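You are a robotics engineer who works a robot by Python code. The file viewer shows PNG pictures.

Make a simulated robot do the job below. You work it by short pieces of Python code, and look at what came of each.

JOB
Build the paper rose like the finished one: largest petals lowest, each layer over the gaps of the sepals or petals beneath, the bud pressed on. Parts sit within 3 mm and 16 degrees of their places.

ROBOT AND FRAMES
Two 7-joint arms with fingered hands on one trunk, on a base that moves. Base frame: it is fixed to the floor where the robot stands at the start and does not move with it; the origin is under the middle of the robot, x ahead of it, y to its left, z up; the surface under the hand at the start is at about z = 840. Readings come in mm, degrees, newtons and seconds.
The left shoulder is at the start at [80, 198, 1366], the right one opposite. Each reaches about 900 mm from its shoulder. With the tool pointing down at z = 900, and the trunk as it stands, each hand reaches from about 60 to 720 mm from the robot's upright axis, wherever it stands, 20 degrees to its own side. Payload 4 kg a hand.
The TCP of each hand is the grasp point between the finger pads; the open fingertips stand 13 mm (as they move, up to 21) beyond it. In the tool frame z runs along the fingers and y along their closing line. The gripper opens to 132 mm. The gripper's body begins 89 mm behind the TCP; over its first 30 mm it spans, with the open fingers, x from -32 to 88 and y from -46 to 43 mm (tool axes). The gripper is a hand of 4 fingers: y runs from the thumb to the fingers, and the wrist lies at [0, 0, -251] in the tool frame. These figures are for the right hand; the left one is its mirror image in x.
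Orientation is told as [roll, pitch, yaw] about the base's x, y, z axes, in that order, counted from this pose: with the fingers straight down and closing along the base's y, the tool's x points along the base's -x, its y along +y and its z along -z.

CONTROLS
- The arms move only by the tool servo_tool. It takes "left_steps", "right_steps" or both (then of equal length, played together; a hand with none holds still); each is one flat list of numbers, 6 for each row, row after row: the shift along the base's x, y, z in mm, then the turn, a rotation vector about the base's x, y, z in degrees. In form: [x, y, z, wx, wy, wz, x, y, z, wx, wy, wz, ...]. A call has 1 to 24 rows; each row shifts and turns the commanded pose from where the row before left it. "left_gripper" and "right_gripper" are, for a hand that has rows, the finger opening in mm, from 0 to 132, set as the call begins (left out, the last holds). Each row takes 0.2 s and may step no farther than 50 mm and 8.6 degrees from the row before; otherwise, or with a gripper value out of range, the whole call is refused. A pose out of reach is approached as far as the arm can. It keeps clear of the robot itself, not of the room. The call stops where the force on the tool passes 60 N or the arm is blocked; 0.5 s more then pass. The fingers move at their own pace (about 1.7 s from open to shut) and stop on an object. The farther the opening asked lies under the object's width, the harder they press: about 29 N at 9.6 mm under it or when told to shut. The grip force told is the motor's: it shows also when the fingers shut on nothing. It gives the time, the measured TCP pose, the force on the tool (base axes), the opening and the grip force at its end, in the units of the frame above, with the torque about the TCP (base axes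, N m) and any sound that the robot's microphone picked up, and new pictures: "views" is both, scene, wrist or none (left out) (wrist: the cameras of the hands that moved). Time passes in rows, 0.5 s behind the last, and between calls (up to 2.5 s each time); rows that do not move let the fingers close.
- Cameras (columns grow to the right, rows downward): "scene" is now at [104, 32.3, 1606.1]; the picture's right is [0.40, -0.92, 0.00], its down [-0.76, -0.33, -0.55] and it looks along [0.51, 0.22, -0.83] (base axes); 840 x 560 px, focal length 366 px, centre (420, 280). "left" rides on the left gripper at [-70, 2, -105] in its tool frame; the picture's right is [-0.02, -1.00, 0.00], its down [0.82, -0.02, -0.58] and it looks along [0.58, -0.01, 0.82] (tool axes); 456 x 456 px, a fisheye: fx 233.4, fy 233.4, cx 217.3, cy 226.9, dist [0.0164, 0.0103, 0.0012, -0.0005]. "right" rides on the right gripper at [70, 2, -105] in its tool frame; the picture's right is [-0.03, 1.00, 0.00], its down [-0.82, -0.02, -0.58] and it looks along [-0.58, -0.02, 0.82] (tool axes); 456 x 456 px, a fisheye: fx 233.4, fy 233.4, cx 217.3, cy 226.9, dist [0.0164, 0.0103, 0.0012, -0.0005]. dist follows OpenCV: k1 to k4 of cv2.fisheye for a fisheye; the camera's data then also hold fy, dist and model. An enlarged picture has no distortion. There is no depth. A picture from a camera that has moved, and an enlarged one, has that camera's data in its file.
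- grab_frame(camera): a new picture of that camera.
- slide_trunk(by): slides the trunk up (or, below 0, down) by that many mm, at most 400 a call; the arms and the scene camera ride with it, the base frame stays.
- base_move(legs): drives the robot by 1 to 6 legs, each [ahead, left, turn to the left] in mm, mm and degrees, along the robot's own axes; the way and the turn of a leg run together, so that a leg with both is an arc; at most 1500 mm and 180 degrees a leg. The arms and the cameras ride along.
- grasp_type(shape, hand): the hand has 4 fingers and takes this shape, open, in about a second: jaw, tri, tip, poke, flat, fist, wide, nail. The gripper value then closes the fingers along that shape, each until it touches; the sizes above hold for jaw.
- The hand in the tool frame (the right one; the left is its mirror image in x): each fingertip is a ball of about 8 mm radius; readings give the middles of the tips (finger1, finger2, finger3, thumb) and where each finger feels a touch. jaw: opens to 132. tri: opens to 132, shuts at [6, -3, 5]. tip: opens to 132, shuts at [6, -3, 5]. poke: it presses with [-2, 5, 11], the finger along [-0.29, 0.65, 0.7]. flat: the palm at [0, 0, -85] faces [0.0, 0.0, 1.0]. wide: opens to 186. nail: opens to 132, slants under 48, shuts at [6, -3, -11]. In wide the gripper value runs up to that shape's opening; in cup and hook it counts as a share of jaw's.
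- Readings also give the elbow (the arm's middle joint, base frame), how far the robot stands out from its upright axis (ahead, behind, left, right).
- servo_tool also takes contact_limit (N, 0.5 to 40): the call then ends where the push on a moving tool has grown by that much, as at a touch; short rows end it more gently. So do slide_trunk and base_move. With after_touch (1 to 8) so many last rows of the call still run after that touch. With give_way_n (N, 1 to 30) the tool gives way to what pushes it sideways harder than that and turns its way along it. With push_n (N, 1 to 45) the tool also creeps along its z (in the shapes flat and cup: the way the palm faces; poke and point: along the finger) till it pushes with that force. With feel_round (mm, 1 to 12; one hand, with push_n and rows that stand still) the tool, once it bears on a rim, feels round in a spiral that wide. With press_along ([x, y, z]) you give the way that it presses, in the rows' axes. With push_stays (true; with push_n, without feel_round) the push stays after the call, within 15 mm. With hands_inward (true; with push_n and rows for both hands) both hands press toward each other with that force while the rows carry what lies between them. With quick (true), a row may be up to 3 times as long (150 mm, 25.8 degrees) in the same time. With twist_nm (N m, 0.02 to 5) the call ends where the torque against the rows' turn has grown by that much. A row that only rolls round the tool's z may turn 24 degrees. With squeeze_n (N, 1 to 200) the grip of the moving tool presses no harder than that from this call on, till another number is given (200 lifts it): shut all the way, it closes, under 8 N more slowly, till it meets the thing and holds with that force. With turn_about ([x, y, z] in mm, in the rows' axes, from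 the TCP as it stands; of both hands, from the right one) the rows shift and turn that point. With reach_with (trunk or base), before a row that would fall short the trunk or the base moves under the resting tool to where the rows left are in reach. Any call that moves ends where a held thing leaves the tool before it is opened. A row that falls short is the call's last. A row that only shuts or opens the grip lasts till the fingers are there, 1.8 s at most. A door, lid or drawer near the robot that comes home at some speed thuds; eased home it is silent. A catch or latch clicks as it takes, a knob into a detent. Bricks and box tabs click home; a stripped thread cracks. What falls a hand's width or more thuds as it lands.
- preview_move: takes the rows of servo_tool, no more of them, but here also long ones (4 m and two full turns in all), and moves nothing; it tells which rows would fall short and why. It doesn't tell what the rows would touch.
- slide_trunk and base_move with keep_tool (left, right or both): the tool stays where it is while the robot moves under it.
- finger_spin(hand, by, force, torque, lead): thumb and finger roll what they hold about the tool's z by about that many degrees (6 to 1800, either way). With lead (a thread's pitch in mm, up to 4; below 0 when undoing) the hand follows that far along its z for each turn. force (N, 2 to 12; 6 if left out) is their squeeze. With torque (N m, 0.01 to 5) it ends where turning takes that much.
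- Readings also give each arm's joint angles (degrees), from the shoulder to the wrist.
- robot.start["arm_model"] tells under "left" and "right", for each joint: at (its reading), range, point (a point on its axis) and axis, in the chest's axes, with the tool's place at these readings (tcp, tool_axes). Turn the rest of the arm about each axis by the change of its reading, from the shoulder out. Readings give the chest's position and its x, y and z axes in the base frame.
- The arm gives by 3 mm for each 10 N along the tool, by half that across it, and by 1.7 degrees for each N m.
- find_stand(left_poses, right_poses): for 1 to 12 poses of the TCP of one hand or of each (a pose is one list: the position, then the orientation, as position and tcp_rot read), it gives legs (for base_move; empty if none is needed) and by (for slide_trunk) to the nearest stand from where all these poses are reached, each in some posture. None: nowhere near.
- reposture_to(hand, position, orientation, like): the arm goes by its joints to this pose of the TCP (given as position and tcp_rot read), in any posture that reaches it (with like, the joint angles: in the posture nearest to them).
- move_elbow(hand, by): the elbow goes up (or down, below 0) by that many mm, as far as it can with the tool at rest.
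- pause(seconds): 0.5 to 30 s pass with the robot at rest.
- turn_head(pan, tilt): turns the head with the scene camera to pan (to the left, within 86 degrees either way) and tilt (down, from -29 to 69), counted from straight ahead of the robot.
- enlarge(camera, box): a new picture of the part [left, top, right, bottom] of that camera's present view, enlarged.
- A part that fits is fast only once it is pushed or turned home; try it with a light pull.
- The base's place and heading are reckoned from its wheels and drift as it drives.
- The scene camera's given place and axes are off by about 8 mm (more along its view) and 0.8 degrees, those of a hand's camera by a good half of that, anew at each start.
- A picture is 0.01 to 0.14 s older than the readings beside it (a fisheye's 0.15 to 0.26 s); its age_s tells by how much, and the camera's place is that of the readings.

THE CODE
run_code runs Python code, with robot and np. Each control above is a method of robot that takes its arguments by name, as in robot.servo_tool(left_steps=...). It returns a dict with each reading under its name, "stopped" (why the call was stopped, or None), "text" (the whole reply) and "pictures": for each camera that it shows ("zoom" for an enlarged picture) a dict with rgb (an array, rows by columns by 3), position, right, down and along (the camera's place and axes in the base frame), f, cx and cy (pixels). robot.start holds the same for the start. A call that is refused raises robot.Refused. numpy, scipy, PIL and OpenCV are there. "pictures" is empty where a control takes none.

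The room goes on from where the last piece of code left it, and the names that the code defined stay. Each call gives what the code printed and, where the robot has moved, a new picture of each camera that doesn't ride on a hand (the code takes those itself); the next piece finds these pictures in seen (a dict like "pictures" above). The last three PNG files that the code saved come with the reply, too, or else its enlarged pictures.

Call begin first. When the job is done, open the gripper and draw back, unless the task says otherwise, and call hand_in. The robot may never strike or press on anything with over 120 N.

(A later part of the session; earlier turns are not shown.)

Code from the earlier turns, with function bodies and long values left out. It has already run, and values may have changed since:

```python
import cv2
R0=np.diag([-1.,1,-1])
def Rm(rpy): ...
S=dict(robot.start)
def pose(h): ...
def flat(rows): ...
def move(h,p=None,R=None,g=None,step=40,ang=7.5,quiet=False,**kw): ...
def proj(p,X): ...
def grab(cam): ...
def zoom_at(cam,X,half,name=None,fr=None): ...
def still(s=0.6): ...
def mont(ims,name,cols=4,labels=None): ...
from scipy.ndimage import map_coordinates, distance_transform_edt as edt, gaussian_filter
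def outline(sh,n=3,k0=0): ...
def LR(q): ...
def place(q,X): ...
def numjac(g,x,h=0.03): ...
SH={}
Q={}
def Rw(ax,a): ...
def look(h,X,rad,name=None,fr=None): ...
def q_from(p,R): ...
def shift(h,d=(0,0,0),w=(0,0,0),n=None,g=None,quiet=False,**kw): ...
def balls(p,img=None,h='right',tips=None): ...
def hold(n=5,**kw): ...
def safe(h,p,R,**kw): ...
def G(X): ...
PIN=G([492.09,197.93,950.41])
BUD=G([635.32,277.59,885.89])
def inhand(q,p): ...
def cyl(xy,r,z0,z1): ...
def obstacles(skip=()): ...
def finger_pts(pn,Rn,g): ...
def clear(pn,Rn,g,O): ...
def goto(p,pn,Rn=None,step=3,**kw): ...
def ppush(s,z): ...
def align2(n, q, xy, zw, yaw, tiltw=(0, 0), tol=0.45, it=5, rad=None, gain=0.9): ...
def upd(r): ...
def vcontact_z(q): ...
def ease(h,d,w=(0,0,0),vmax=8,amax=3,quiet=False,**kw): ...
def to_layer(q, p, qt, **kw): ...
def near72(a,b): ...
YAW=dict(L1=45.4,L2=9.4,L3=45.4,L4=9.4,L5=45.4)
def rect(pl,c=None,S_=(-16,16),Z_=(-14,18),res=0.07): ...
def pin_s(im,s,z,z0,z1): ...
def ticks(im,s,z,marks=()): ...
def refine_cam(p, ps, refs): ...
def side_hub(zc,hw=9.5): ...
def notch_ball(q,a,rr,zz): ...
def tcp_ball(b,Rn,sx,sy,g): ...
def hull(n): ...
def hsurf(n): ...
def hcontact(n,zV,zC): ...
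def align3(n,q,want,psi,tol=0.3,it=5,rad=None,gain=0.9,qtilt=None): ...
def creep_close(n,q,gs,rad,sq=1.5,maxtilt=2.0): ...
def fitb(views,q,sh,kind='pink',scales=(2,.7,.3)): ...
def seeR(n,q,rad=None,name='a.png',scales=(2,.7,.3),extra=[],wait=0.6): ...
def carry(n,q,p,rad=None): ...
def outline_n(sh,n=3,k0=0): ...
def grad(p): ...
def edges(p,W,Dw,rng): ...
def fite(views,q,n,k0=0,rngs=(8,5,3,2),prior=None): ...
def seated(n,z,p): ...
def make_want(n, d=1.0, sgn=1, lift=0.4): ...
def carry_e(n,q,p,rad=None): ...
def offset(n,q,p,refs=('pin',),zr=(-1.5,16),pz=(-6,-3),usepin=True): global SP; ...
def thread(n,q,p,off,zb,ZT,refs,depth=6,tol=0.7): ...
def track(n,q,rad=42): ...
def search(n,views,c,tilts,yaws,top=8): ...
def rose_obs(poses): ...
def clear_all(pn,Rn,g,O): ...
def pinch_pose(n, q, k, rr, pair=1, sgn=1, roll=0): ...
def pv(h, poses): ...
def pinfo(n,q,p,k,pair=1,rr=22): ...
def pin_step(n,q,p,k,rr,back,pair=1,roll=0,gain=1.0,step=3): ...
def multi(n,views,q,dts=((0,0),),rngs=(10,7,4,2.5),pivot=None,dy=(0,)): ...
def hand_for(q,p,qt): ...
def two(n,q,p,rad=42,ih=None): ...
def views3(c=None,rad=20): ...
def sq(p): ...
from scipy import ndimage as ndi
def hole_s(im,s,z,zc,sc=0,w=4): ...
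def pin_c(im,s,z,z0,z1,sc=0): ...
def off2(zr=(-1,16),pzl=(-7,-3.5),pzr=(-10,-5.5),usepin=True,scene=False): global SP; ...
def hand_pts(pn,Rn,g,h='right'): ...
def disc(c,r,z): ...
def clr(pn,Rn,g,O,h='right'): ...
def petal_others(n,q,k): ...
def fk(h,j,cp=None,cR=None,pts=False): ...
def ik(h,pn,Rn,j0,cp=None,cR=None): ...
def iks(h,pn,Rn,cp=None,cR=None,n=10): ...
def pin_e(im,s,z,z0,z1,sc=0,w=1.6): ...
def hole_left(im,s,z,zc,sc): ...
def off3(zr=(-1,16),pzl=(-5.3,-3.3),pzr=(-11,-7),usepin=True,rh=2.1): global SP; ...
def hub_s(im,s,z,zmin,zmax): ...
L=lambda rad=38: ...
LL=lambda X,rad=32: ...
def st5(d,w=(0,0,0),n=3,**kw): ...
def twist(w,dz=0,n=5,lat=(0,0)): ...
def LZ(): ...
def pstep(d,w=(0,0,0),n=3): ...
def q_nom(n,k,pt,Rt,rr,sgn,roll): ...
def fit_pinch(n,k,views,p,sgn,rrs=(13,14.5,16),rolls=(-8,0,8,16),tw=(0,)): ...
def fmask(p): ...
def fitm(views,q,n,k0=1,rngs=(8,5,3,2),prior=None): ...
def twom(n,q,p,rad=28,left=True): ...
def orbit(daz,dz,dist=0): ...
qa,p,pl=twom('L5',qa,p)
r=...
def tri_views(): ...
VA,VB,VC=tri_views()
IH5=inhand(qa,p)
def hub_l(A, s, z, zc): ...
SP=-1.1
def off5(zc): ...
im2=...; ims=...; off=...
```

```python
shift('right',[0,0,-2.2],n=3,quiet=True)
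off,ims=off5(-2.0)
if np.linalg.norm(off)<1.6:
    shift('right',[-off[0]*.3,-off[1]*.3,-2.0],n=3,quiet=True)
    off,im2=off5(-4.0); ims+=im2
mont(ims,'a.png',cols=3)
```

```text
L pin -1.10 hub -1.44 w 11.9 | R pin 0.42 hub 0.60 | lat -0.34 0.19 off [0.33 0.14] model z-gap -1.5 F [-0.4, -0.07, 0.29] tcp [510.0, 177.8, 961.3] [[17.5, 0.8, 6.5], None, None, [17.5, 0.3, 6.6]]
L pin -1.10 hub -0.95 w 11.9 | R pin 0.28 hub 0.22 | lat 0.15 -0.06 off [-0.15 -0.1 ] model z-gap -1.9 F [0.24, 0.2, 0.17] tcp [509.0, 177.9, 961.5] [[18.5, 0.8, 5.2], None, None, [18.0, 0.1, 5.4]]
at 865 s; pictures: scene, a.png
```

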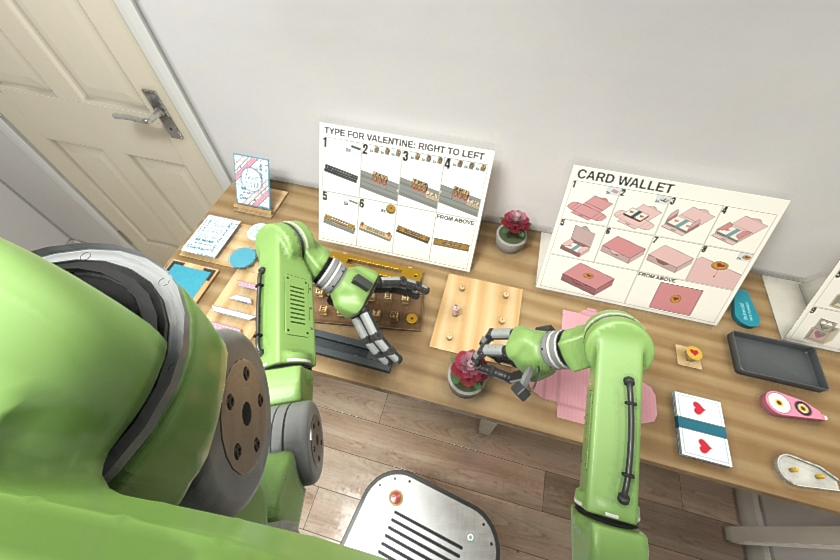

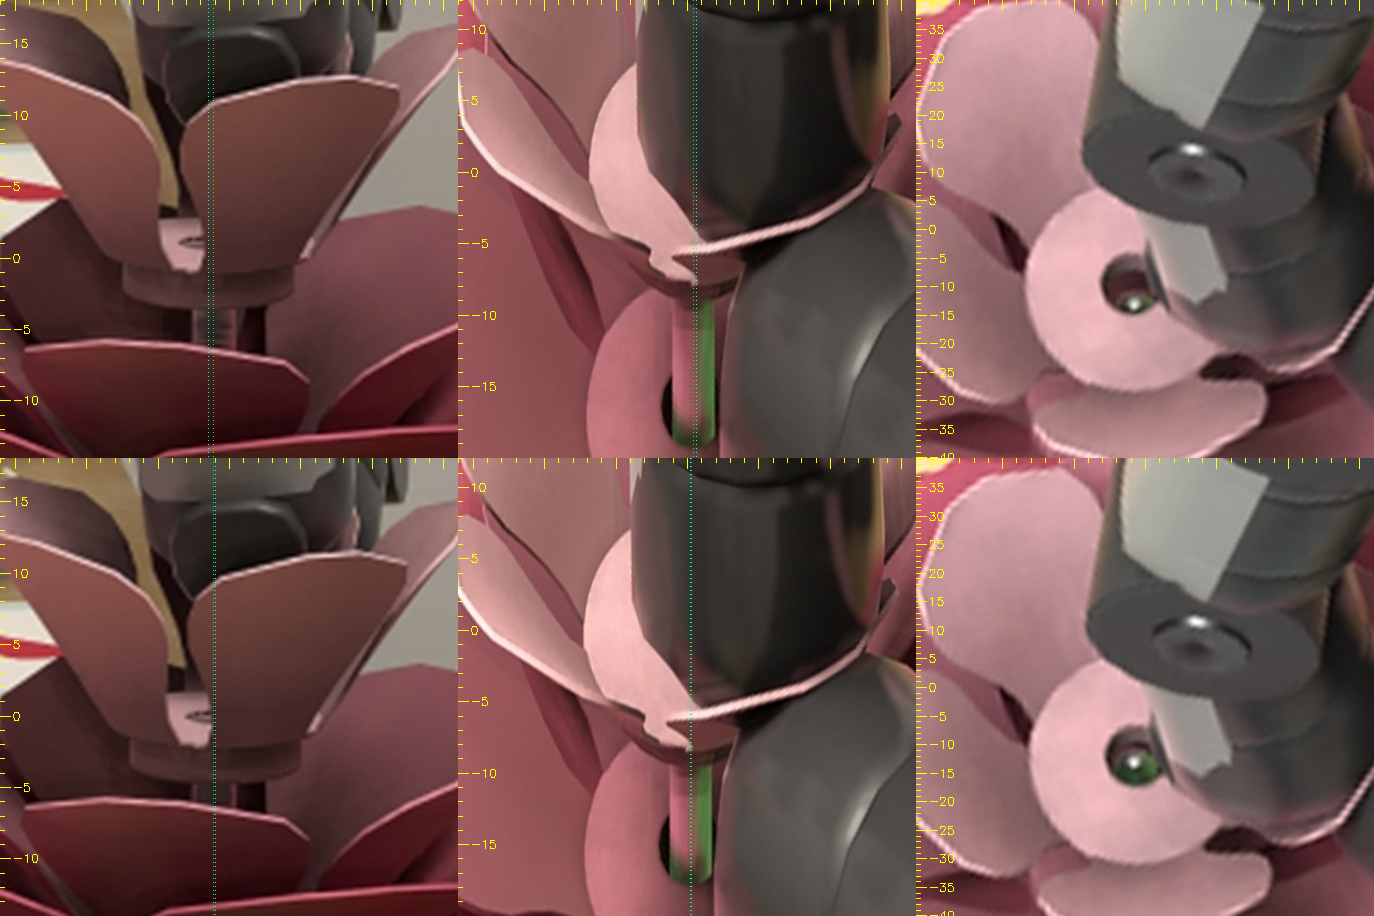

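```python
L=lambda rad=34: np.ascontiguousarray(look('left',PIN+[0,0,0],rad)['rgb'][::-1,::-1])
i0=L()
shift('right',[0,0,-1.5],n=3,quiet=True)
off,ims=off5(-5.0)
mont(ims+[i0,L()],'a.png',cols=3)
```

```text
L pin -1.10 hub -1.16 w 12.0 | R pin 0.84 hub 0.59 | lat -0.06 -0.25 off [0.04 0.48] model z-gap -4.1 F [-0.14, -0.08, -0.02] tcp [509.3, 176.6, 959.8] [[18.2, 0.9, 5.6], None, None, [17.7, -0.3, 6.1]]
at 867 s; pictures: scene, a.png
```

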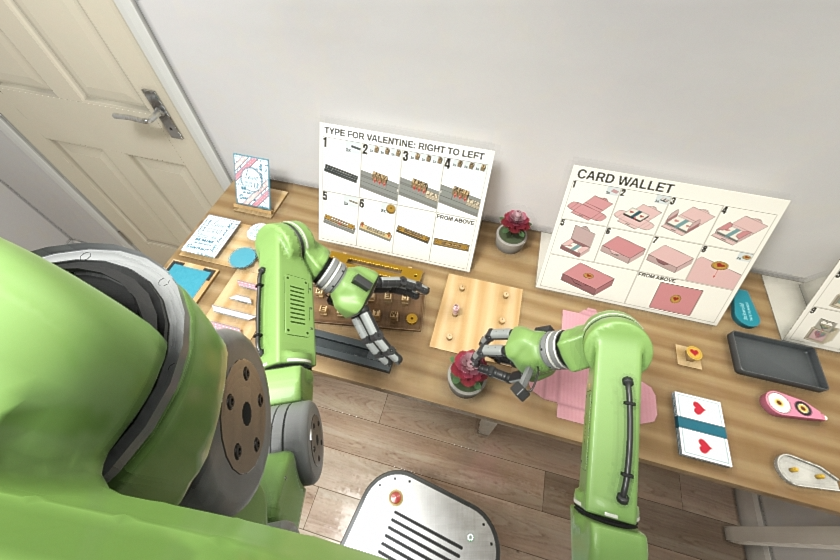

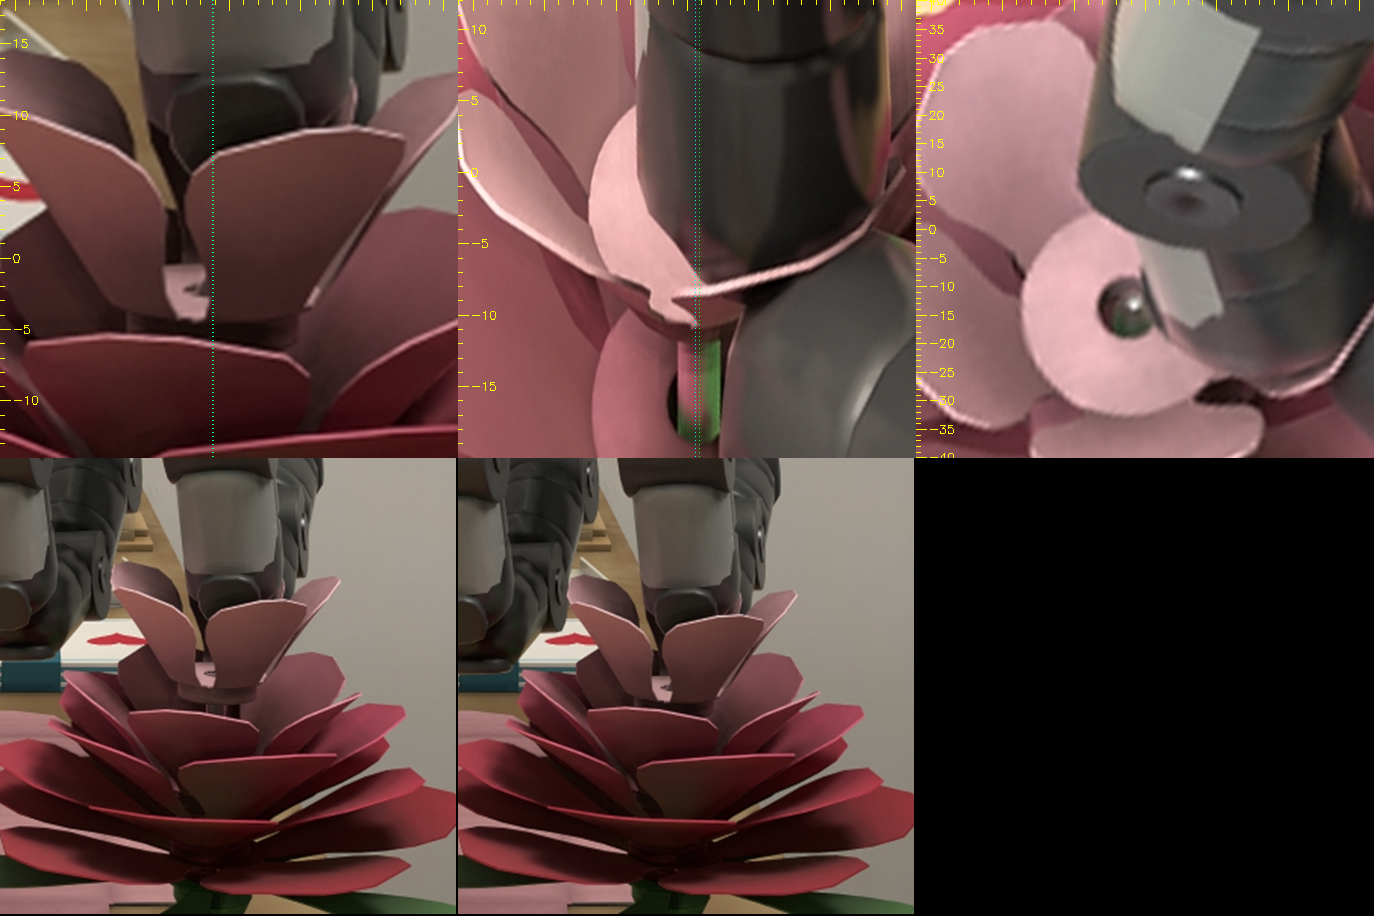

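```python
u=np.array([np.cos(np.radians(262)),np.sin(np.radians(262)),0.45])
r=upd(robot.servo_tool(right_steps=flat([[0]*6]+[[0,0,0.35,0,0,0]]*3+[[0]*6]*2),right_gripper=5.0)); print(r['right_grip_width'],r.get('right_touch'),r['stopped'],r['right_position'])
ims=[L()]
r=shift('right',u*7,n=4); still(0.5); ims.append(L())
r=shift('right',u*14+[0,0,4],n=5); still(0.5); ims.append(L())
ims.append(sq(zoom_at('scene',PIN+[0,0,-10],22,None,grab('scene'))))
mont(ims,'a.png',cols=2)
```

```text
3.4 None None [509.5, 176.6, 960.2]
right [508.1, 171.3, 962.9] [37.1, 4.9, -5.3] F [0.0, 0.0, 0.4] w 3.4 gf 0.1 stop None t 869.8
right [504.8, 157.1, 974.3] [37.1, 4.9, -5.2] F [0.1, 0.3, 0.1] w 3.4 gf 0.1 stop None t 871.7
at 872 s; pictures: scene, a.png
```

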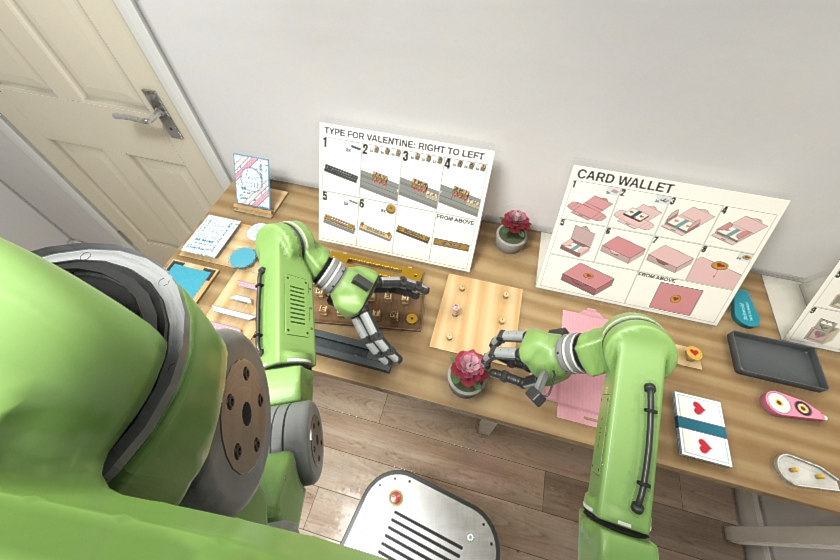

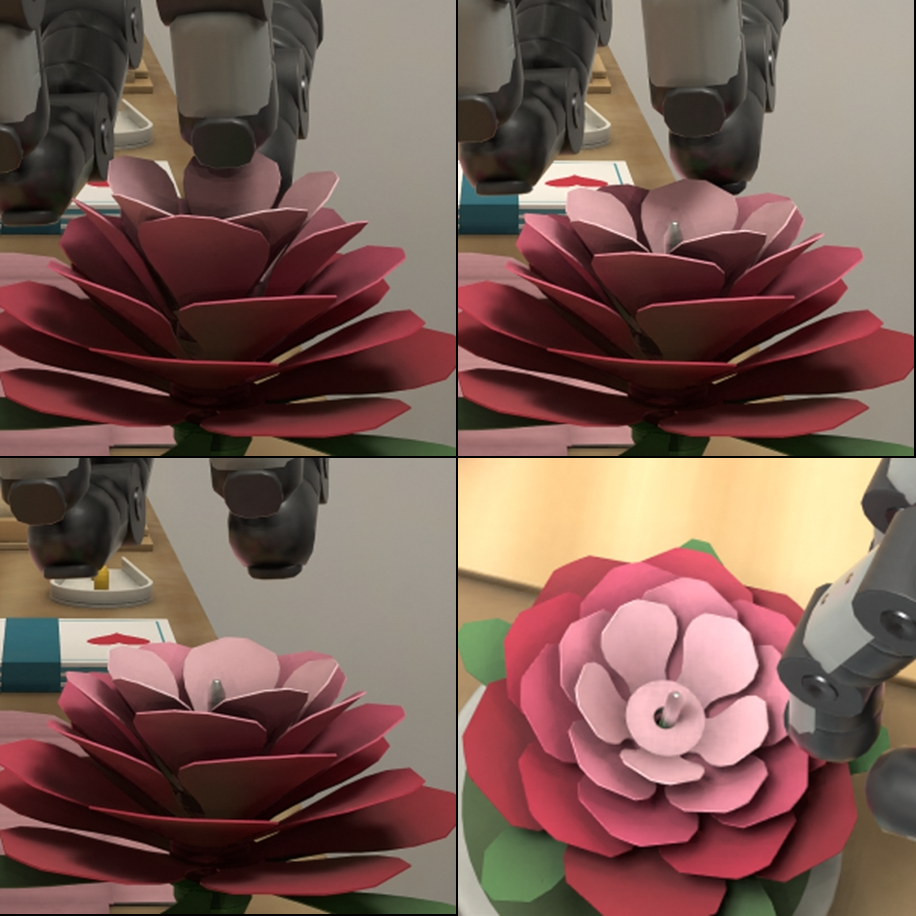

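```python
pt,Rt=pose('right'); move('right',pt+[0,-5,25],Rt,step=8)
r=safe('right',[500,200,1005],Rm([0,0,-8]),step=8,ang=5,g=70); print(S['right_joint angles'])
still(0.6)
def silh(p,q,n):
    m=np.zeros(p['rgb'].shape[:2],np.uint8); half=SH[n]; P=np.vstack([[0,0,0],half,half[::-1]*[1,-1,1]])
    for k in range(5): cv2.fillPoly(m,[proj(p,place(q,P@Rw('z',72*k).T)).round().astype(np.int32)],1)
    return m>0
def fit_vis(p,n,q,occ,free=(0,1,2,3,4,5),prior=(1,1,1,3,3,0),rngs=(5,3,2)):
    X,D=outline_n(SH[n],4,1); q=np.array(q,float); q0=q.copy(); H,W=occ.shape
    def vis(q): 
        u=np.clip(proj(p,place(q,X)).round().astype(int),0,[W-1,H-1]); return ~occ[u[:,1],u[:,0]]
    sc_=[]
    for dy in np.arange(-36,36,1.5):
        qq=q+[0,0,0,0,0,dy]; v=vis(qq); e=edges(p,place(qq,X),D@LR(qq).T,3); sc_.append((np.minimum(e[3],0.06)[v].sum()/(v.sum()+10),dy))
    q[5]+=max(sc_)[1]; q0[5]=q[5]
    for rng in rngs:
        for it in range(2):
            e=edges(p,place(q,X),D@LR(q).T,rng); w=e[2]*vis(q)
            r_=lambda x:((proj(p,place(x,X))-e[0])*e[1]).sum(1)
            for _ in range(4):
                r=r_(q); ww=w/(1+(r/max(.6,rng/4))**2); J=numjac(r_,q); A=(J*ww[:,None]).T@J+np.diag(prior); b=(J*ww[:,None]).T@r+np.array(prior)*(q-q0); q=q-np.linalg.solve(A+1e-6*np.eye(6),b)
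    r=r_(q); return q,(round(float(np.median(abs(r[w>0]))),2),int((w>0).sum()),round(float((abs(r[w>0])<1).mean()),2))
ZS={'L5':935.4,'L4':931.8,'L3':928,'L2':924.3,'L1':920.6,'pin':917.1}
def survey(p,occ=None):
    occ=np.zeros(p['rgb'].shape[:2],bool) if occ is None else occ; im=p['rgb'].copy(); out={}
    for n,col in zip(ZS,[(0,255,255),(255,255,0),(0,255,0),(255,255,255),(0,120,255),(255,0,255)]):
        y0=YAW.get(n,9.4); q,st=fit_vis(p,n,[*PIN[:2],ZS[n],0,0,y0],ndi.binary_dilation(occ,iterations=3)); out[n]=q
        print(n,(q[:3]-[*PIN[:2],ZS[n]]).round(2),'tilt',q[3:5].round(1),'yaw',round(q[5],1),'err',round(q[5]-y0,1),st)
        for u,v in proj(p,place(q,outline(SH[n]))).astype(int):
            if 0<=v<occ.shape[0] and 0<=u<occ.shape[1] and not occ[v,u]: cv2.circle(im,(int(u),int(v)),1,col,-1)
        occ=occ|silh(p,q,n)
    return out,im
print(YAW,Q['pin'])
pr=look('right',[*PIN[:2],930],54); res,im=survey(pr)
mont([im,pr['rgb']],'a.png',cols=2)
```

```text
right [506.9, 152.6, 999.2] [37.1, 4.9, -5.3] F [0.7, -0.1, -0.2] w 3.4 gf 0.0 stop None t 873.3
right [498.9, 199.7, 1006.5] [0.0, -0.1, -7.8] F [-0.4, 0.2, -0.1] w 70.1 gf 0.1 stop None t 875.6
[-38.5, -24.0, 82.5, 54.7, 60.8, -149.0, 17.4]
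{'L1': 45.4, 'L2': 10.5, 'L3': 45.4, 'L4': 9.4, 'L5': 45.4} [492.73501683 197.99450638 917.08087313  -0.10683574   0.23106364   9.40099066]
L5 [-0.32  1.05  0.91] tilt [-0.  -0.1] yaw 48.0 err 2.6 (0.16, 260, 1.0)
L4 [-0.15  0.17  0.34] tilt [-0.  0.] yaw 11.6 err 2.2 (0.12, 136, 1.0)
L3 [0.16 0.4  0.03] tilt [-0. -0.] yaw 38.0 err -7.4 (0.12, 82, 0.98)
L2 [0.9  0.72 0.42] tilt [-0.1 -0.1] yaw 11.6 err 1.1 (0.17, 106, 0.97)
L1 [-0.44  0.12  0.77] tilt [-0.  -0.1] yaw 48.2 err 2.8 (0.14, 63, 0.97)
pin [-0.63  0.53  2.7 ] tilt [-0.  -0.1] yaw 9.4 err 0.0 (0.69, 74, 0.54)
at 876 s; pictures: scene, a.png
```

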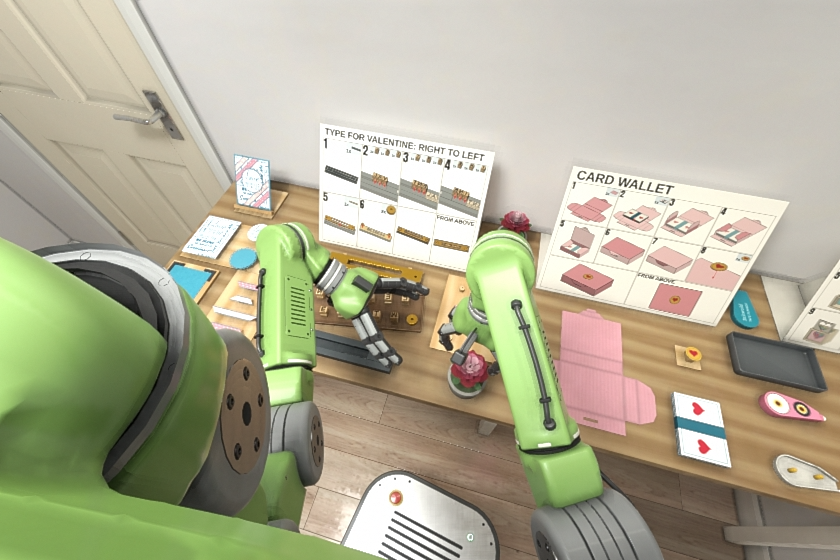

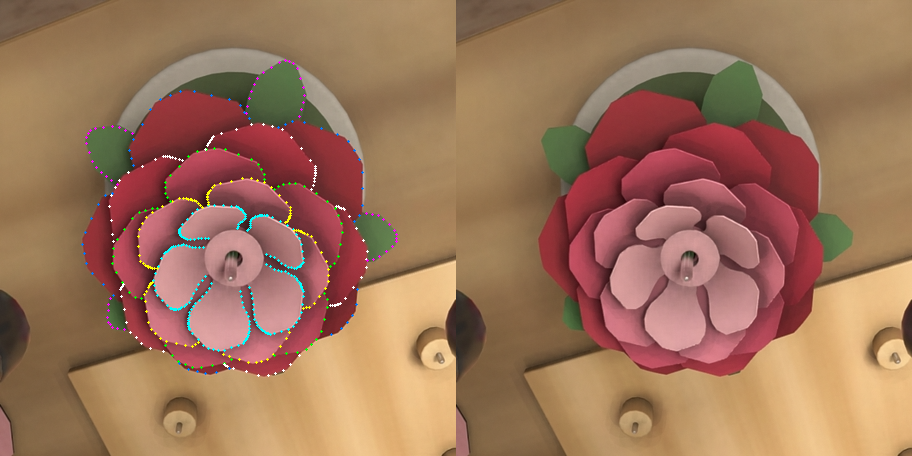

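```python
for n in ('L1','L2','L3','L4','L5'): Q[n]=np.array([*PIN[:2],ZS[n],0,0,res[n][5]])
print(BUD)
Rb=Rm([0,0,20]); cb=np.array([BUD[0],BUD[1],878.6]); pb=cb-Rb@[18,0,5.2]; print(pb.round(1))
txt=pv('right',[(np.array([600,230,1005.]),Rb),(pb+[0,0,110],Rb),(pb,Rb)]); print(txt[:200])
if 'every row is in reach' in txt:
    move('right',[600,230,1005.],Rb,g=30,step=15); move('right',pb+[0,0,100],Rb,step=15); move('right',pb+[0,0,30],Rb,step=12); print(S['right_joint angles'])
    still(0.6); p=look('right',[BUD[0],BUD[1],872],24); pl=look('left',[BUD[0],BUD[1],880],40)
    def circ(p,c,r,im,col=(0,255,255)):
        th=np.linspace(0,2*np.pi,40,endpoint=False)
        for u,v in proj(p,np.array(c)+r*np.c_[np.cos(th),np.sin(th),0*th]): cv2.circle(im,(int(u),int(v)),1,col,-1)
        return im
    def dbud(p,xy,zb=855.2):
        im=p['rgb'].copy()
        for dz,r in ((0,6),(19,7),(28.2,5.6)): circ(p,[xy[0],xy[1],zb+dz],r,im)
        return im
    mont([balls(p,dbud(p,BUD)),balls(pl,dbud(pl,BUD))[::-1,::-1]],'a.png',cols=2)
```

```text
[635.36577907 277.70749515 883.4243001 ]
[652.3 283.9 883.8]
every row is in reach
right fingertips at the last pose, as now bent (base frame): [[620.0, 316.0, 878.0], [653.0, 329.0, 879.0], [683.0, 248.0, 879.0], [649.0, 236.0, 878.0]]
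right [599.8, 229.7, 1007.7] [-0.3, -0.1, 19.6] F [-0.6, 0.1, 0.1] w 30.1 gf 0.0 stop None t 878.2
right [650.6, 284.4, 980.5] [0.2, 0.2, 20.2] F [-0.4, 0.0, 0.1] w 30.1 gf 0.0 stop None t 880.4
right [653.7, 281.7, 912.9] [0.1, -0.1, 20.1] F [-0.7, 0.0, 0.6] w 30.1 gf 0.0 stop None t 882.1
[-35.1, 33.0, 25.2, 35.8, 38.1, -114.9, -36.8]
at 883 s; pictures: scene, a.png
```

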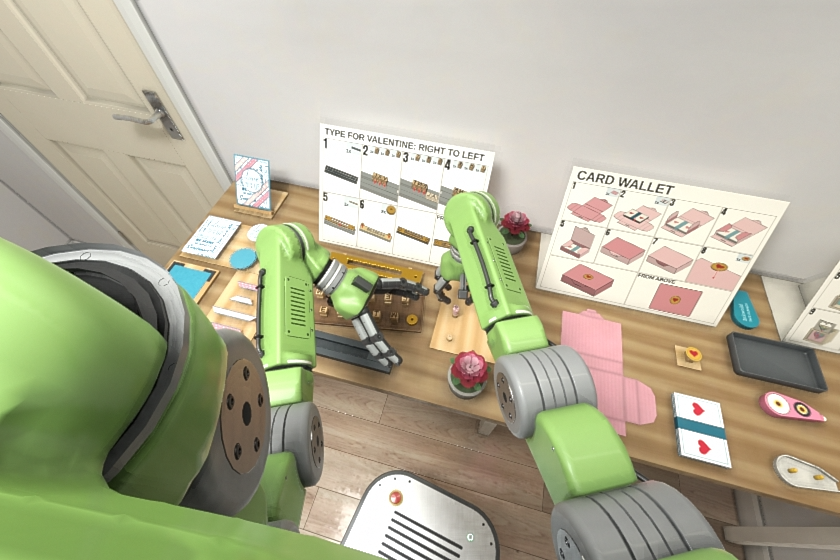

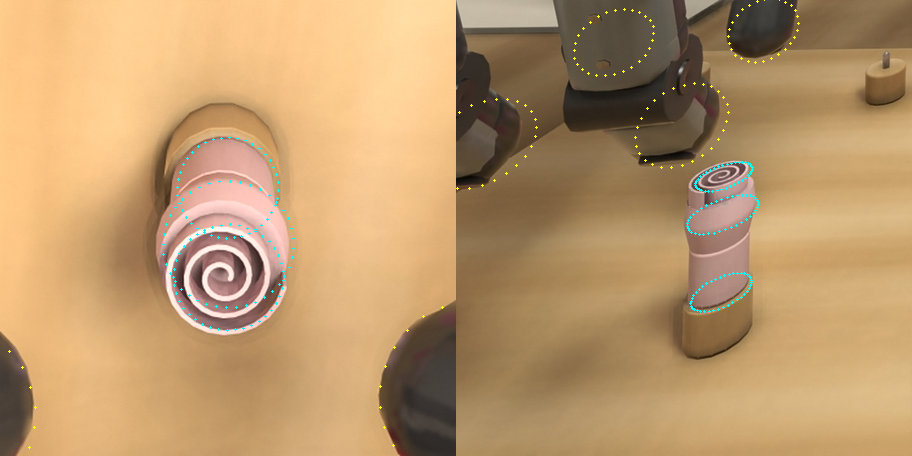

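```python
def bud_fit(p,c0):
    # fit x,y,z of the bud's axis (bottom centre) from the top ring and the body's outline
    th=np.linspace(0,2*np.pi,48,endpoint=False); U=np.c_[np.cos(th),np.sin(th),0*th]; return U
r=shift('right',[-1.2,1.0,-16],n=6,g=26); still(0.6); p=look('right',[BUD[0],BUD[1],872],24); ims=[balls(p,dbud(p,BUD))]
pt,Rt=p['tcpm']; c=pt+Rt@[18,0,5.2]; print(c.round(2))
d=np.array([BUD[0],BUD[1]+0.3,877.6])-c; d[:2]*=0.6
r=shift('right',d,n=6); still(0.6); p=look('right',[BUD[0],BUD[1],872],24); ims.append(balls(p,dbud(p,BUD)))
pt,Rt=p['tcpm']; c=pt+Rt@[18,0,5.2]; print(c.round(2),S['right_fingertips'])
pl=look('left',[BUD[0],BUD[1],875],32); ims.append(balls(pl,dbud(pl,BUD))[::-1,::-1])
mont(ims,'a.png',cols=3)
```

```text
right [651.6, 284.2, 898.7] [0.1, -0.1, 20.1] F [0.2, -0.6, -1.2] w 23.8 gf 0.1 stop None t 884.1
[633.34 277.95 893.25]
right [653.7, 284.5, 883.1] [0.1, -0.1, 20.1] F [1.1, -0.4, -0.8] w 23.8 gf 0.1 stop None t 886.2
[636.22 278.42 878.01] [[18.5, 20.0, 4.7], [-18.1, 21.4, 5.3], [-18.1, -21.2, 5.3], [18.3, -20.7, 6.3]]
at 887 s; pictures: scene, a.png
```

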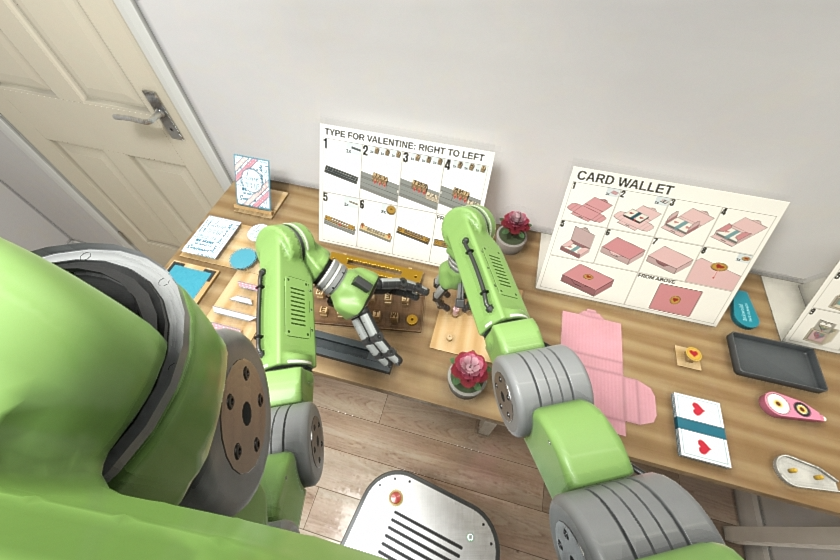

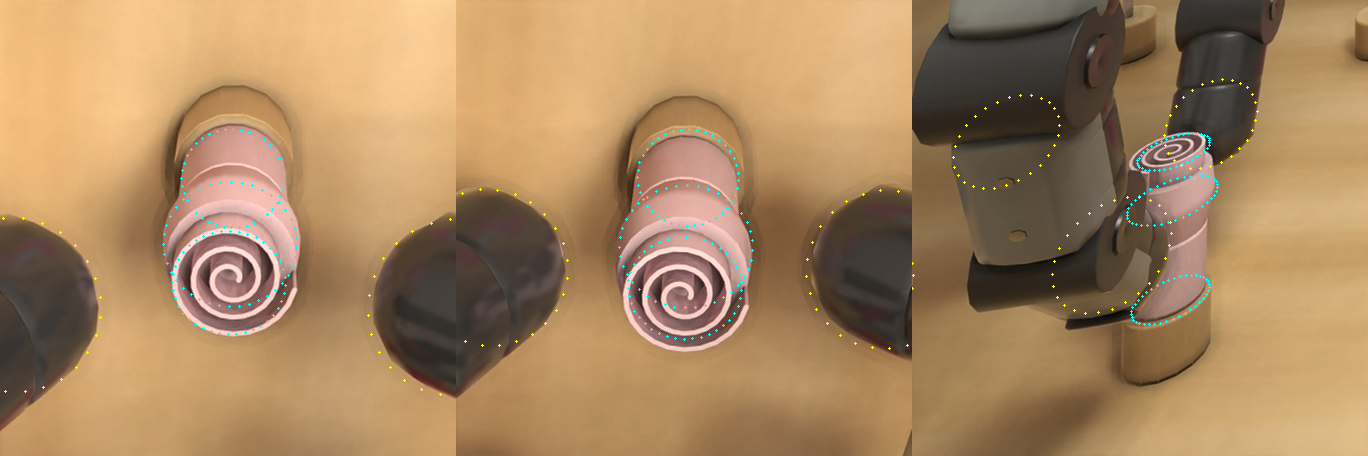

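```python
r=hold(6,right_gripper=18.0,squeeze_n=5); r=hold(10,right_gripper=0.0,squeeze_n=5); print(r['right_grip_width'],r['right_grip_force'],r['right_fingertips'],r.get('right_touch'),r['right_mean force'])
p=look('right',[BUD[0],BUD[1],872],24); ims=[balls(p,dbud(p,BUD))]
t=S.get('right_touch')
if t and t[0] is not None and t[3] is not None:
    r=shift('right',[0,0,3],n=3); still(0.6); print(S['right_mean force'],S.get('right_touch'))
    pl=look('left',[BUD[0],BUD[1],872],32); ims.append(pl['rgb'][::-1,::-1])
    if np.linalg.norm(S['right_mean force'])<3:
        r=shift('right',[0,0,12],n=6); still(0.6); print(S['right_mean force'],S.get('right_touch'))
        pl=look('left',[BUD[0],BUD[1],876],32); ims.append(pl['rgb'][::-1,::-1])
mont(ims,'a.png',cols=3)
```

```text
5.7 4.3 [[18.3, 11.8, 5.2], [-17.8, 6.7, 4.7], [-17.9, -6.2, 4.2], [18.0, -11.2, 5.2]] [[17.8, 5.5, 5.2], None, None, [18.0, -6.0, 4.7]] [0.18, 0.13, 0.04]
right [652.6, 284.1, 885.2] [0.1, -0.1, 20.1] F [0.3, -0.1, 0.6] w 5.7 gf 5.1 stop None t 891.9
[0.06, 0.24, -0.48] [[18.0, 6.1, 5.0], None, None, [19.3, -5.5, 5.1]]
right [653.9, 284.7, 896.6] [0.1, -0.2, 20.1] F [-0.7, 0.9, 0.1] w 5.7 gf 5.2 stop None t 894.0
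[-0.14, -0.18, -0.08] [[18.4, 6.1, 5.1], None, None, [17.7, -5.5, 5.4]]
at 895 s; pictures: scene, a.png
```

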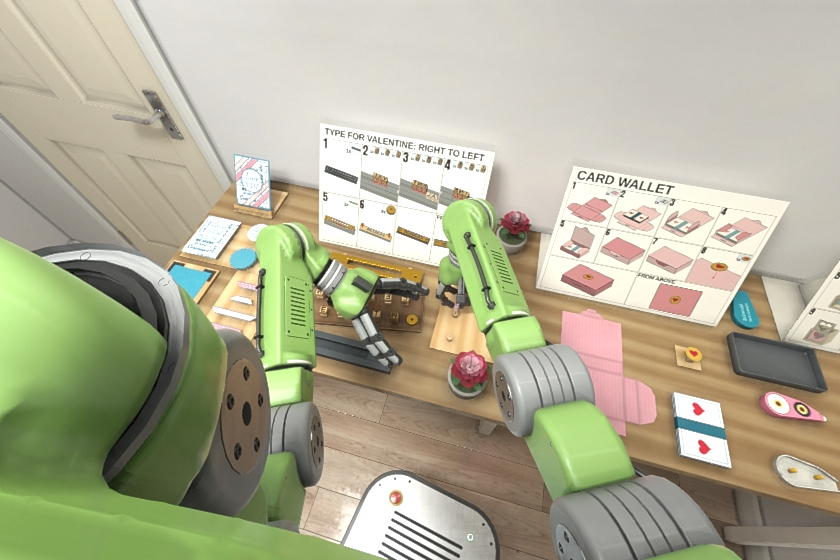

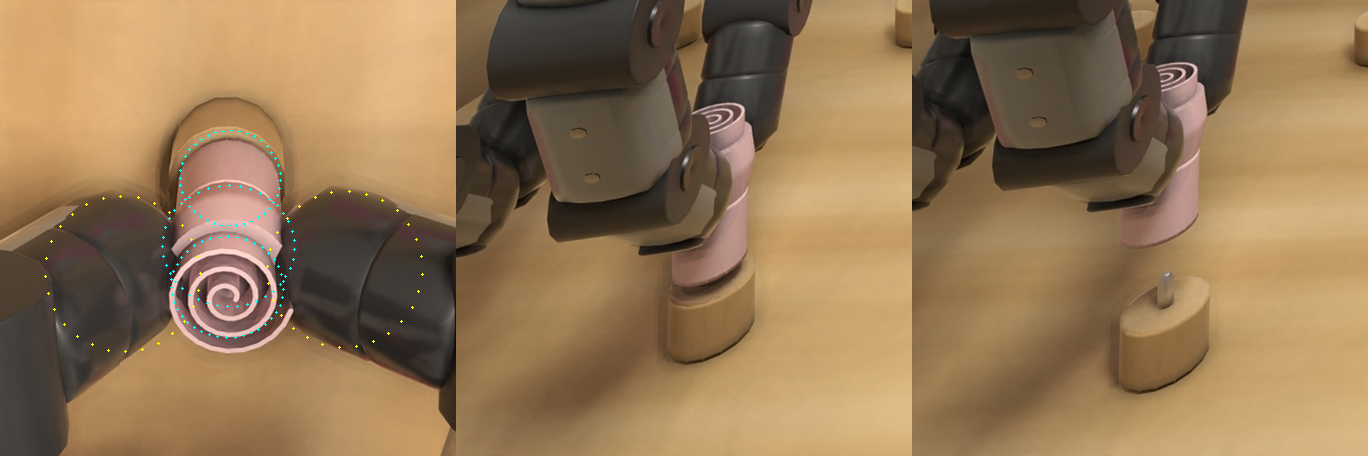

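```python
ON=[]
pt,Rt=pose('right'); Rr=Rm([0,0,-8])
chain=[(pt+[0,-10,70],Rt),(np.array([560,205,1020.]),Rr),(np.array([560,205,1025.]),Rm([25,0,-8]))]
txt=pv('right',chain); print(txt[:200])
if 'every row is in reach' in txt:
    for c in chain: r=move('right',*c,step=8,ang=4); print(S.get('right_touch'))
    still(0.7); pt,Rt=pose('right'); cbot=pt+Rt@[18,0,5.2+22.6]
    pl=look('left',cbot,14); p=look('right',pt+Rt@[18,0,12],22)
    mont([pl['rgb'][::-1,::-1],p['rgb']],'a.png',cols=2); print(np.linalg.norm(cbot-pl['position']),pl['f'])
```

```text
every row is in reach
right fingertips at the last pose, as now bent (base frame): [[543.0, 220.0, 1027.0], [578.0, 210.0, 1025.0], [577.0, 199.0, 1021.0], [540.0, 199.0, 1017.0]]
right [653.5, 273.5, 967.3] [0.1, -0.2, 20.1] F [-0.5, -0.3, 0.6] w 5.7 gf 4.8 stop None t 896.8
[[17.9, 6.1, 4.6], None, None, [18.6, -6.3, 5.1]]
right [560.5, 203.9, 1020.5] [-0.2, -0.1, -7.9] F [-0.6, 0.3, 0.0] w 5.2 gf 4.6 stop None t 900.5
[[17.7, 5.6, 5.1], None, None, [17.6, -6.8, 5.5]]
right [559.8, 207.6, 1026.2] [24.9, 0.2, -7.9] F [-0.2, -0.3, 0.1] w 5.2 gf 5.2 stop None t 902.3
[[18.2, 4.8, 5.7], None, None, [17.9, -6.9, 5.0]]
240.8230933752913 1701.1
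at 903 s; pictures: scene, a.png
```

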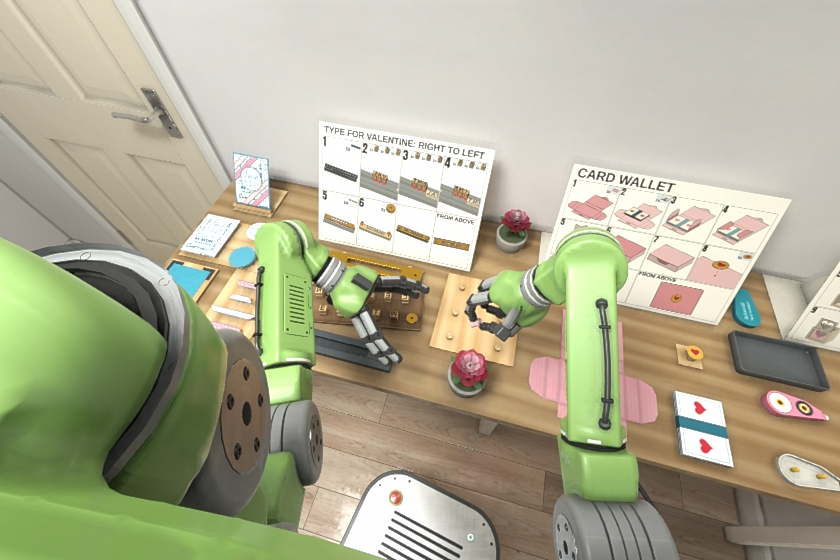

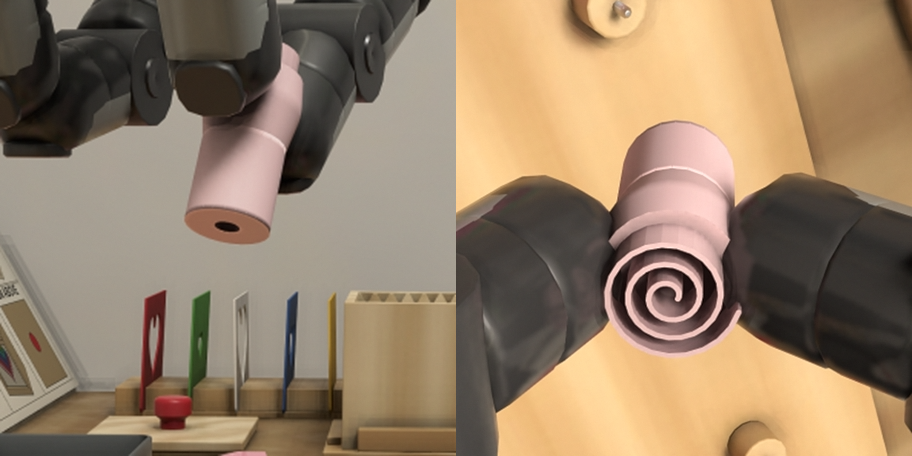

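```python
cg=np.array([PIN[0],PIN[1],947.7+22.6+20]); pn=cg-Rr@[18,0,5.2]
r=move('right',[540,200,1020],Rr,step=8,ang=4); r=move('right',pn,Rr,step=6)
still(0.7)
def bud_views(zc=8):
    pr=look('right',PIN+[0,0,zc],26); pl=look('left',PIN+[0,0,zc+8],24); ps=zoom_at('scene',PIN,20,None,grab('scene')); return pr,pl,ps
pr,pl,ps=bud_views(18)
A,s,z,e1=rect(pl,Z_=(10,42)); B,_,zb_,e2=rect(pr,Z_=(-25,65)); B=cv2.resize(B,(458,458),interpolation=cv2.INTER_AREA); zb_=np.linspace(65,-25,458)
print(e1,e2,S['right_fingertips'],S.get('right_touch'))
mont([ticks(A,s,z),ticks(B,s,zb_),pr['rgb']],'a.png',cols=3)
```

```text
right [541.2, 199.7, 1017.8] [0.4, -0.2, -7.8] F [-0.5, -0.3, 0.4] w 5.2 gf 4.9 stop None t 904.7
right [510.1, 196.2, 996.0] [0.1, 0.1, -8.5] F [0.3, 0.1, 0.0] w 5.3 gf 4.1 stop None t 906.4
[-0.99869414 -0.05108827  0.        ] [-0.21862937 -0.97580797  0.        ] [[17.5, 11.4, 5.5], [-17.8, 6.7, 4.7], [-17.9, -6.2, 4.2], [18.3, -12.2, 5.4]] [[17.6, 4.9, 5.0], None, None, [18.4, -6.4, 5.1]]
at 907 s; pictures: scene, a.png
```

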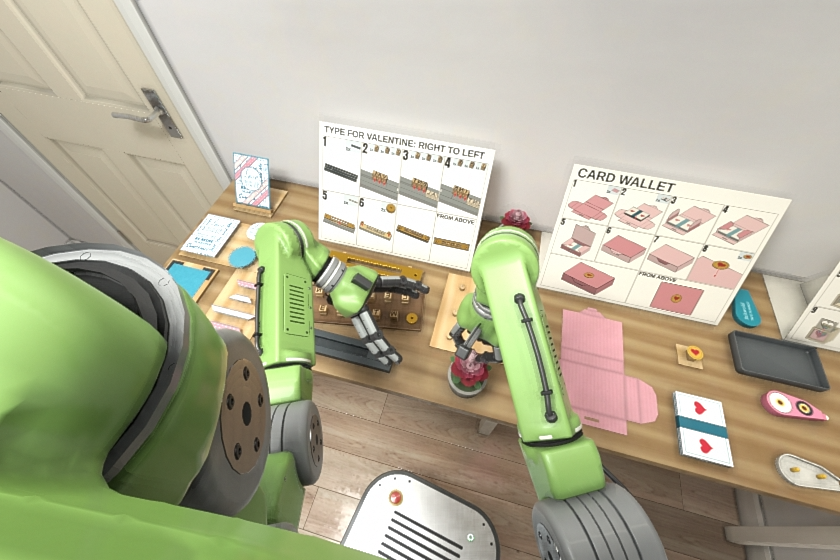

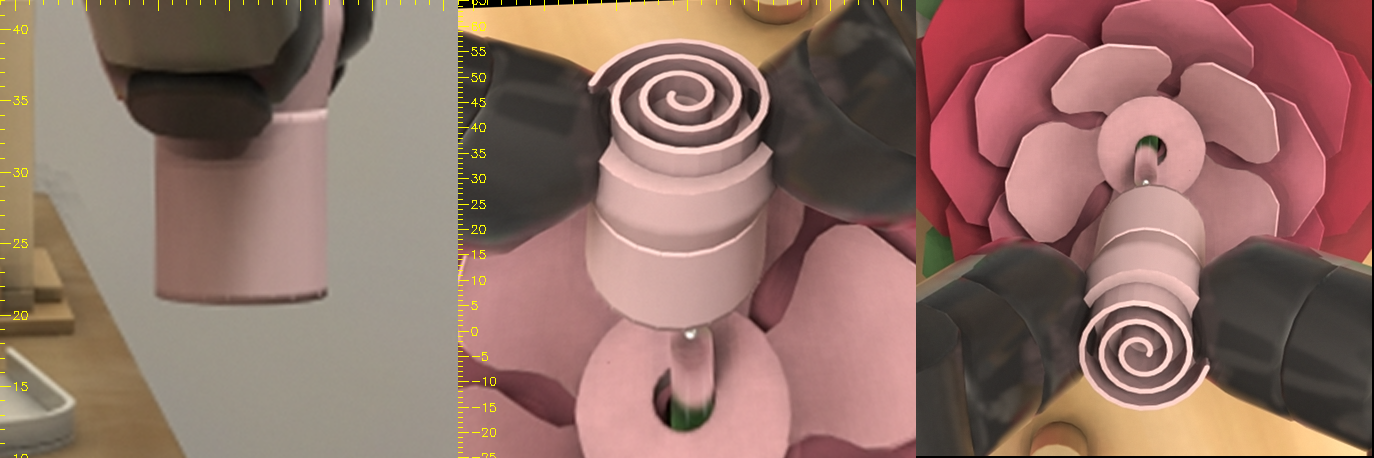

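```python
def rectB(pr):
    B,s,zb_,e2=rect(pr,Z_=(-40,50)); return cv2.resize(B,(458,458),interpolation=cv2.INTER_AREA),s,np.linspace(50,-40,458),e2
def pair_e(im,s,z,z0,z1,w0,w1,sc,tol=3):
    rows=im[(z>z0)&(z<z1)].astype(float).mean(0); g=np.linalg.norm(np.gradient(gaussian_filter(rows,(1,0)),axis=0),axis=1); best=None
    for k in range(int(w0/.07),int(w1/.07)):
        v=np.minimum(g[:-k],10)*np.minimum(g[k:],10); v[abs(s[:-k]+k*.035-sc)>tol]=0; i=v.argmax()
        if best is None or v[i]>best[0]: best=(v[i],(s[i]+s[i+k])/2,k*.07)
    return best[1],best[2]
def bud_occ(pr):
    pt,Rt=pr['tcpm']; m=np.zeros(pr['rgb'].shape[:2],np.uint8); th=np.linspace(0,6.28,30)
    P=np.vstack([np.c_[18+8*np.cos(th),8*np.sin(th),0*th+zz] for zz in(-2,29)]); cv2.fillConvexPoly(m,cv2.convexHull(proj(pr,pt+P@Rt.T).astype(np.int32)),1)
    return (m>0)|fmask(pr)
# calibration in this view
q5s,st=fit_vis(pr,'L5',Q['L5'],bud_occ(pr),prior=(1,1,1,3,3,0)); print(q5s.round(2),st)
B,s,zb_,e2=rectB(pr); spin=pin_e(B,s,zb_,-12,-5,sc=0.4); DP=spin-(q5s[:3]-PIN)@e2; print('pin',spin,'pin minus L5',DP)
pt,Rt=pr['tcpm']; sb,wb=pair_e(B,s,zb_,16,20,11.8,13,-0.7); nom=(pt+Rt@[18,0,27.8]-PIN)@e2; DB=sb-nom; print('bud',sb,wb,'nominal',nom,'z',(pt+Rt@[18,0,27.8]-PIN)[2])
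def off6(gap):
    global SP
    still(0.7); pr=look('right',PIN+[0,0,-4],28); pl=look('left',PIN+[0,0,3],20)
    A,s,z,e1=rect(pl); B,s,zb_,e2=rectB(pr); pt,Rt=pr['tcpm']; cb=pt+Rt@[18,0,27.8]
    q,st=fit_vis(pr,'L5',Q['L5'],bud_occ(pr),prior=(1,1,1,3,3,0)); sp2=(q[:3]-PIN)@e2+DP; hs=(cb-PIN)@e2+DB
    sh,w=pair_e(A,s,z,max(gap+1.5,2),max(gap+5,5),11.7,12.4,SP,4)
    off=np.linalg.solve([e1[:2],e2[:2]],[sh-SP,hs-sp2])
    print(f'L pin {SP:.2f} bud {sh:.2f} w {w:.1f} | R pin {sp2:.2f} bud {hs:.2f} {st} L5 yaw {q[5]:.1f} | lat {sh-SP:.2f} {hs-sp2:.2f} off {off.round(2)} model gap {cb[2]-PIN[2]:.1f} F {S["right_mean force"]} {S.get("right_touch")}')
    return off,cb[2]-PIN[2],[ticks(A,s,z,[(SP,(0,255,0)),(sh,(0,255,255))]),ticks(B,s,zb_,[(sp2,(0,255,0)),(hs,(0,255,255))])]
pt,Rt=pose('right')
r=upd(robot.servo_tool(right_steps=flat([[1.6/6,-1.0/6,-13/6,-2/6,0,0]]*6),turn_about=[float(x) for x in Rt@[18,0,27.8]]))
off,gap,ims=off6(9)
mont(ims,'a.png',cols=2)
```

```text
[492.22 198.46 936.59  -0.07  -0.21  48.14] (0.29, 188, 0.93)
pin 0.34500000000006636 pin minus L5 0.6483755394993094
bud -0.8099999999999383 12.46 nominal -1.1887277122897781 z 20.743123964949405
L pin -1.10 bud -4.83 w 11.7 | R pin -0.16 bud 0.82 (0.52, 154, 0.74) L5 yaw 46.4 | lat -3.73 0.98 off [ 3.85 -2.06] model gap 7.1 F [0.24, -0.16, 0.02] [[18.0, 5.1, 4.7], None, None, [18.0, -7.3, 5.1]]
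at 909 s; pictures: scene, a.png
```

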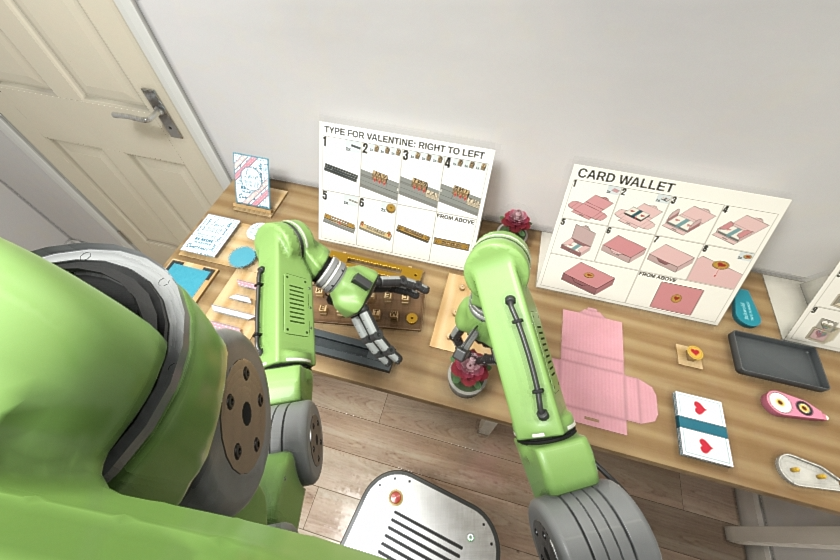

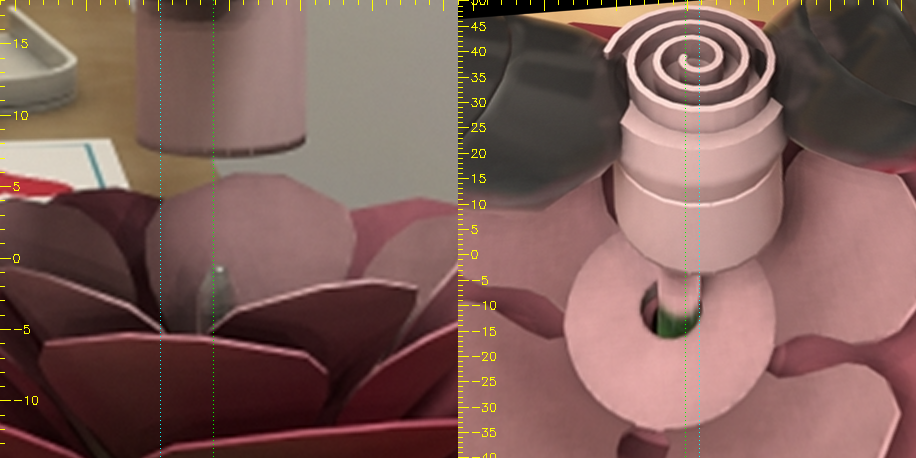

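```python
SP=-0.9
def off6(gap,prevs=None):
    still(0.7); pr=look('right',PIN+[0,0,-4],28); pl=look('left',PIN+[0,0,3],20)
    A,s,z,e1=rect(pl); B,s,zb_,e2=rectB(pr); pt,Rt=pr['tcpm']; cb=pt+Rt@[18,0,27.8]
    sd,wd=pair_e(B,s,zb_,-17,-13,14.2,15.0,-0.5,2.2); sp2=sd+0.63
    hs,wb=pair_e(B,s,zb_,gap+0.5,gap+4,11.4,12.2,(cb-PIN)@e2+DB,1.0)
    sh,w=pair_e(A,s,z,max(gap+1,6.2),max(gap+3,7.5),11.6,12.2,SP,2.2)
    off=np.linalg.solve([e1[:2],e2[:2]],[sh-SP,hs-sp2])
    print(f'L pin {SP:.2f} bud {sh:.2f} w {w:.1f} | R pin {sp2:.2f} (disc w {wd:.1f}) bud {hs:.2f} w {wb:.1f} model {(cb-PIN)@e2+DB:.2f} | lat {sh-SP:.2f} {hs-sp2:.2f} off {off.round(2)} model gap {cb[2]-PIN[2]:.1f} F {S["right_mean force"]} {S.get("right_touch")}')
    return off,cb[2]-PIN[2],[ticks(A,s,z,[(SP,(0,255,0)),(sh,(0,255,255))]),ticks(B,s,zb_,[(sp2,(0,255,0)),(hs,(0,255,255))])]
shift('right',[0.1,0.8,-4.5],n=4,quiet=True)
off,gap,ims=off6(4.3)
mont(ims,'a.png',cols=2)
```

```text
L pin -0.90 bud -0.28 w 11.8 | R pin 0.59 (disc w 14.6) bud 2.31 w 11.7 model 2.28 | lat 0.62 1.72 off [-0.53 -1.64] model gap 2.8 F [-0.12, -0.05, 0.26] [[18.0, 6.2, 4.5], None, None, [18.2, -6.9, 5.4]]
at 911 s; pictures: scene, a.png
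```

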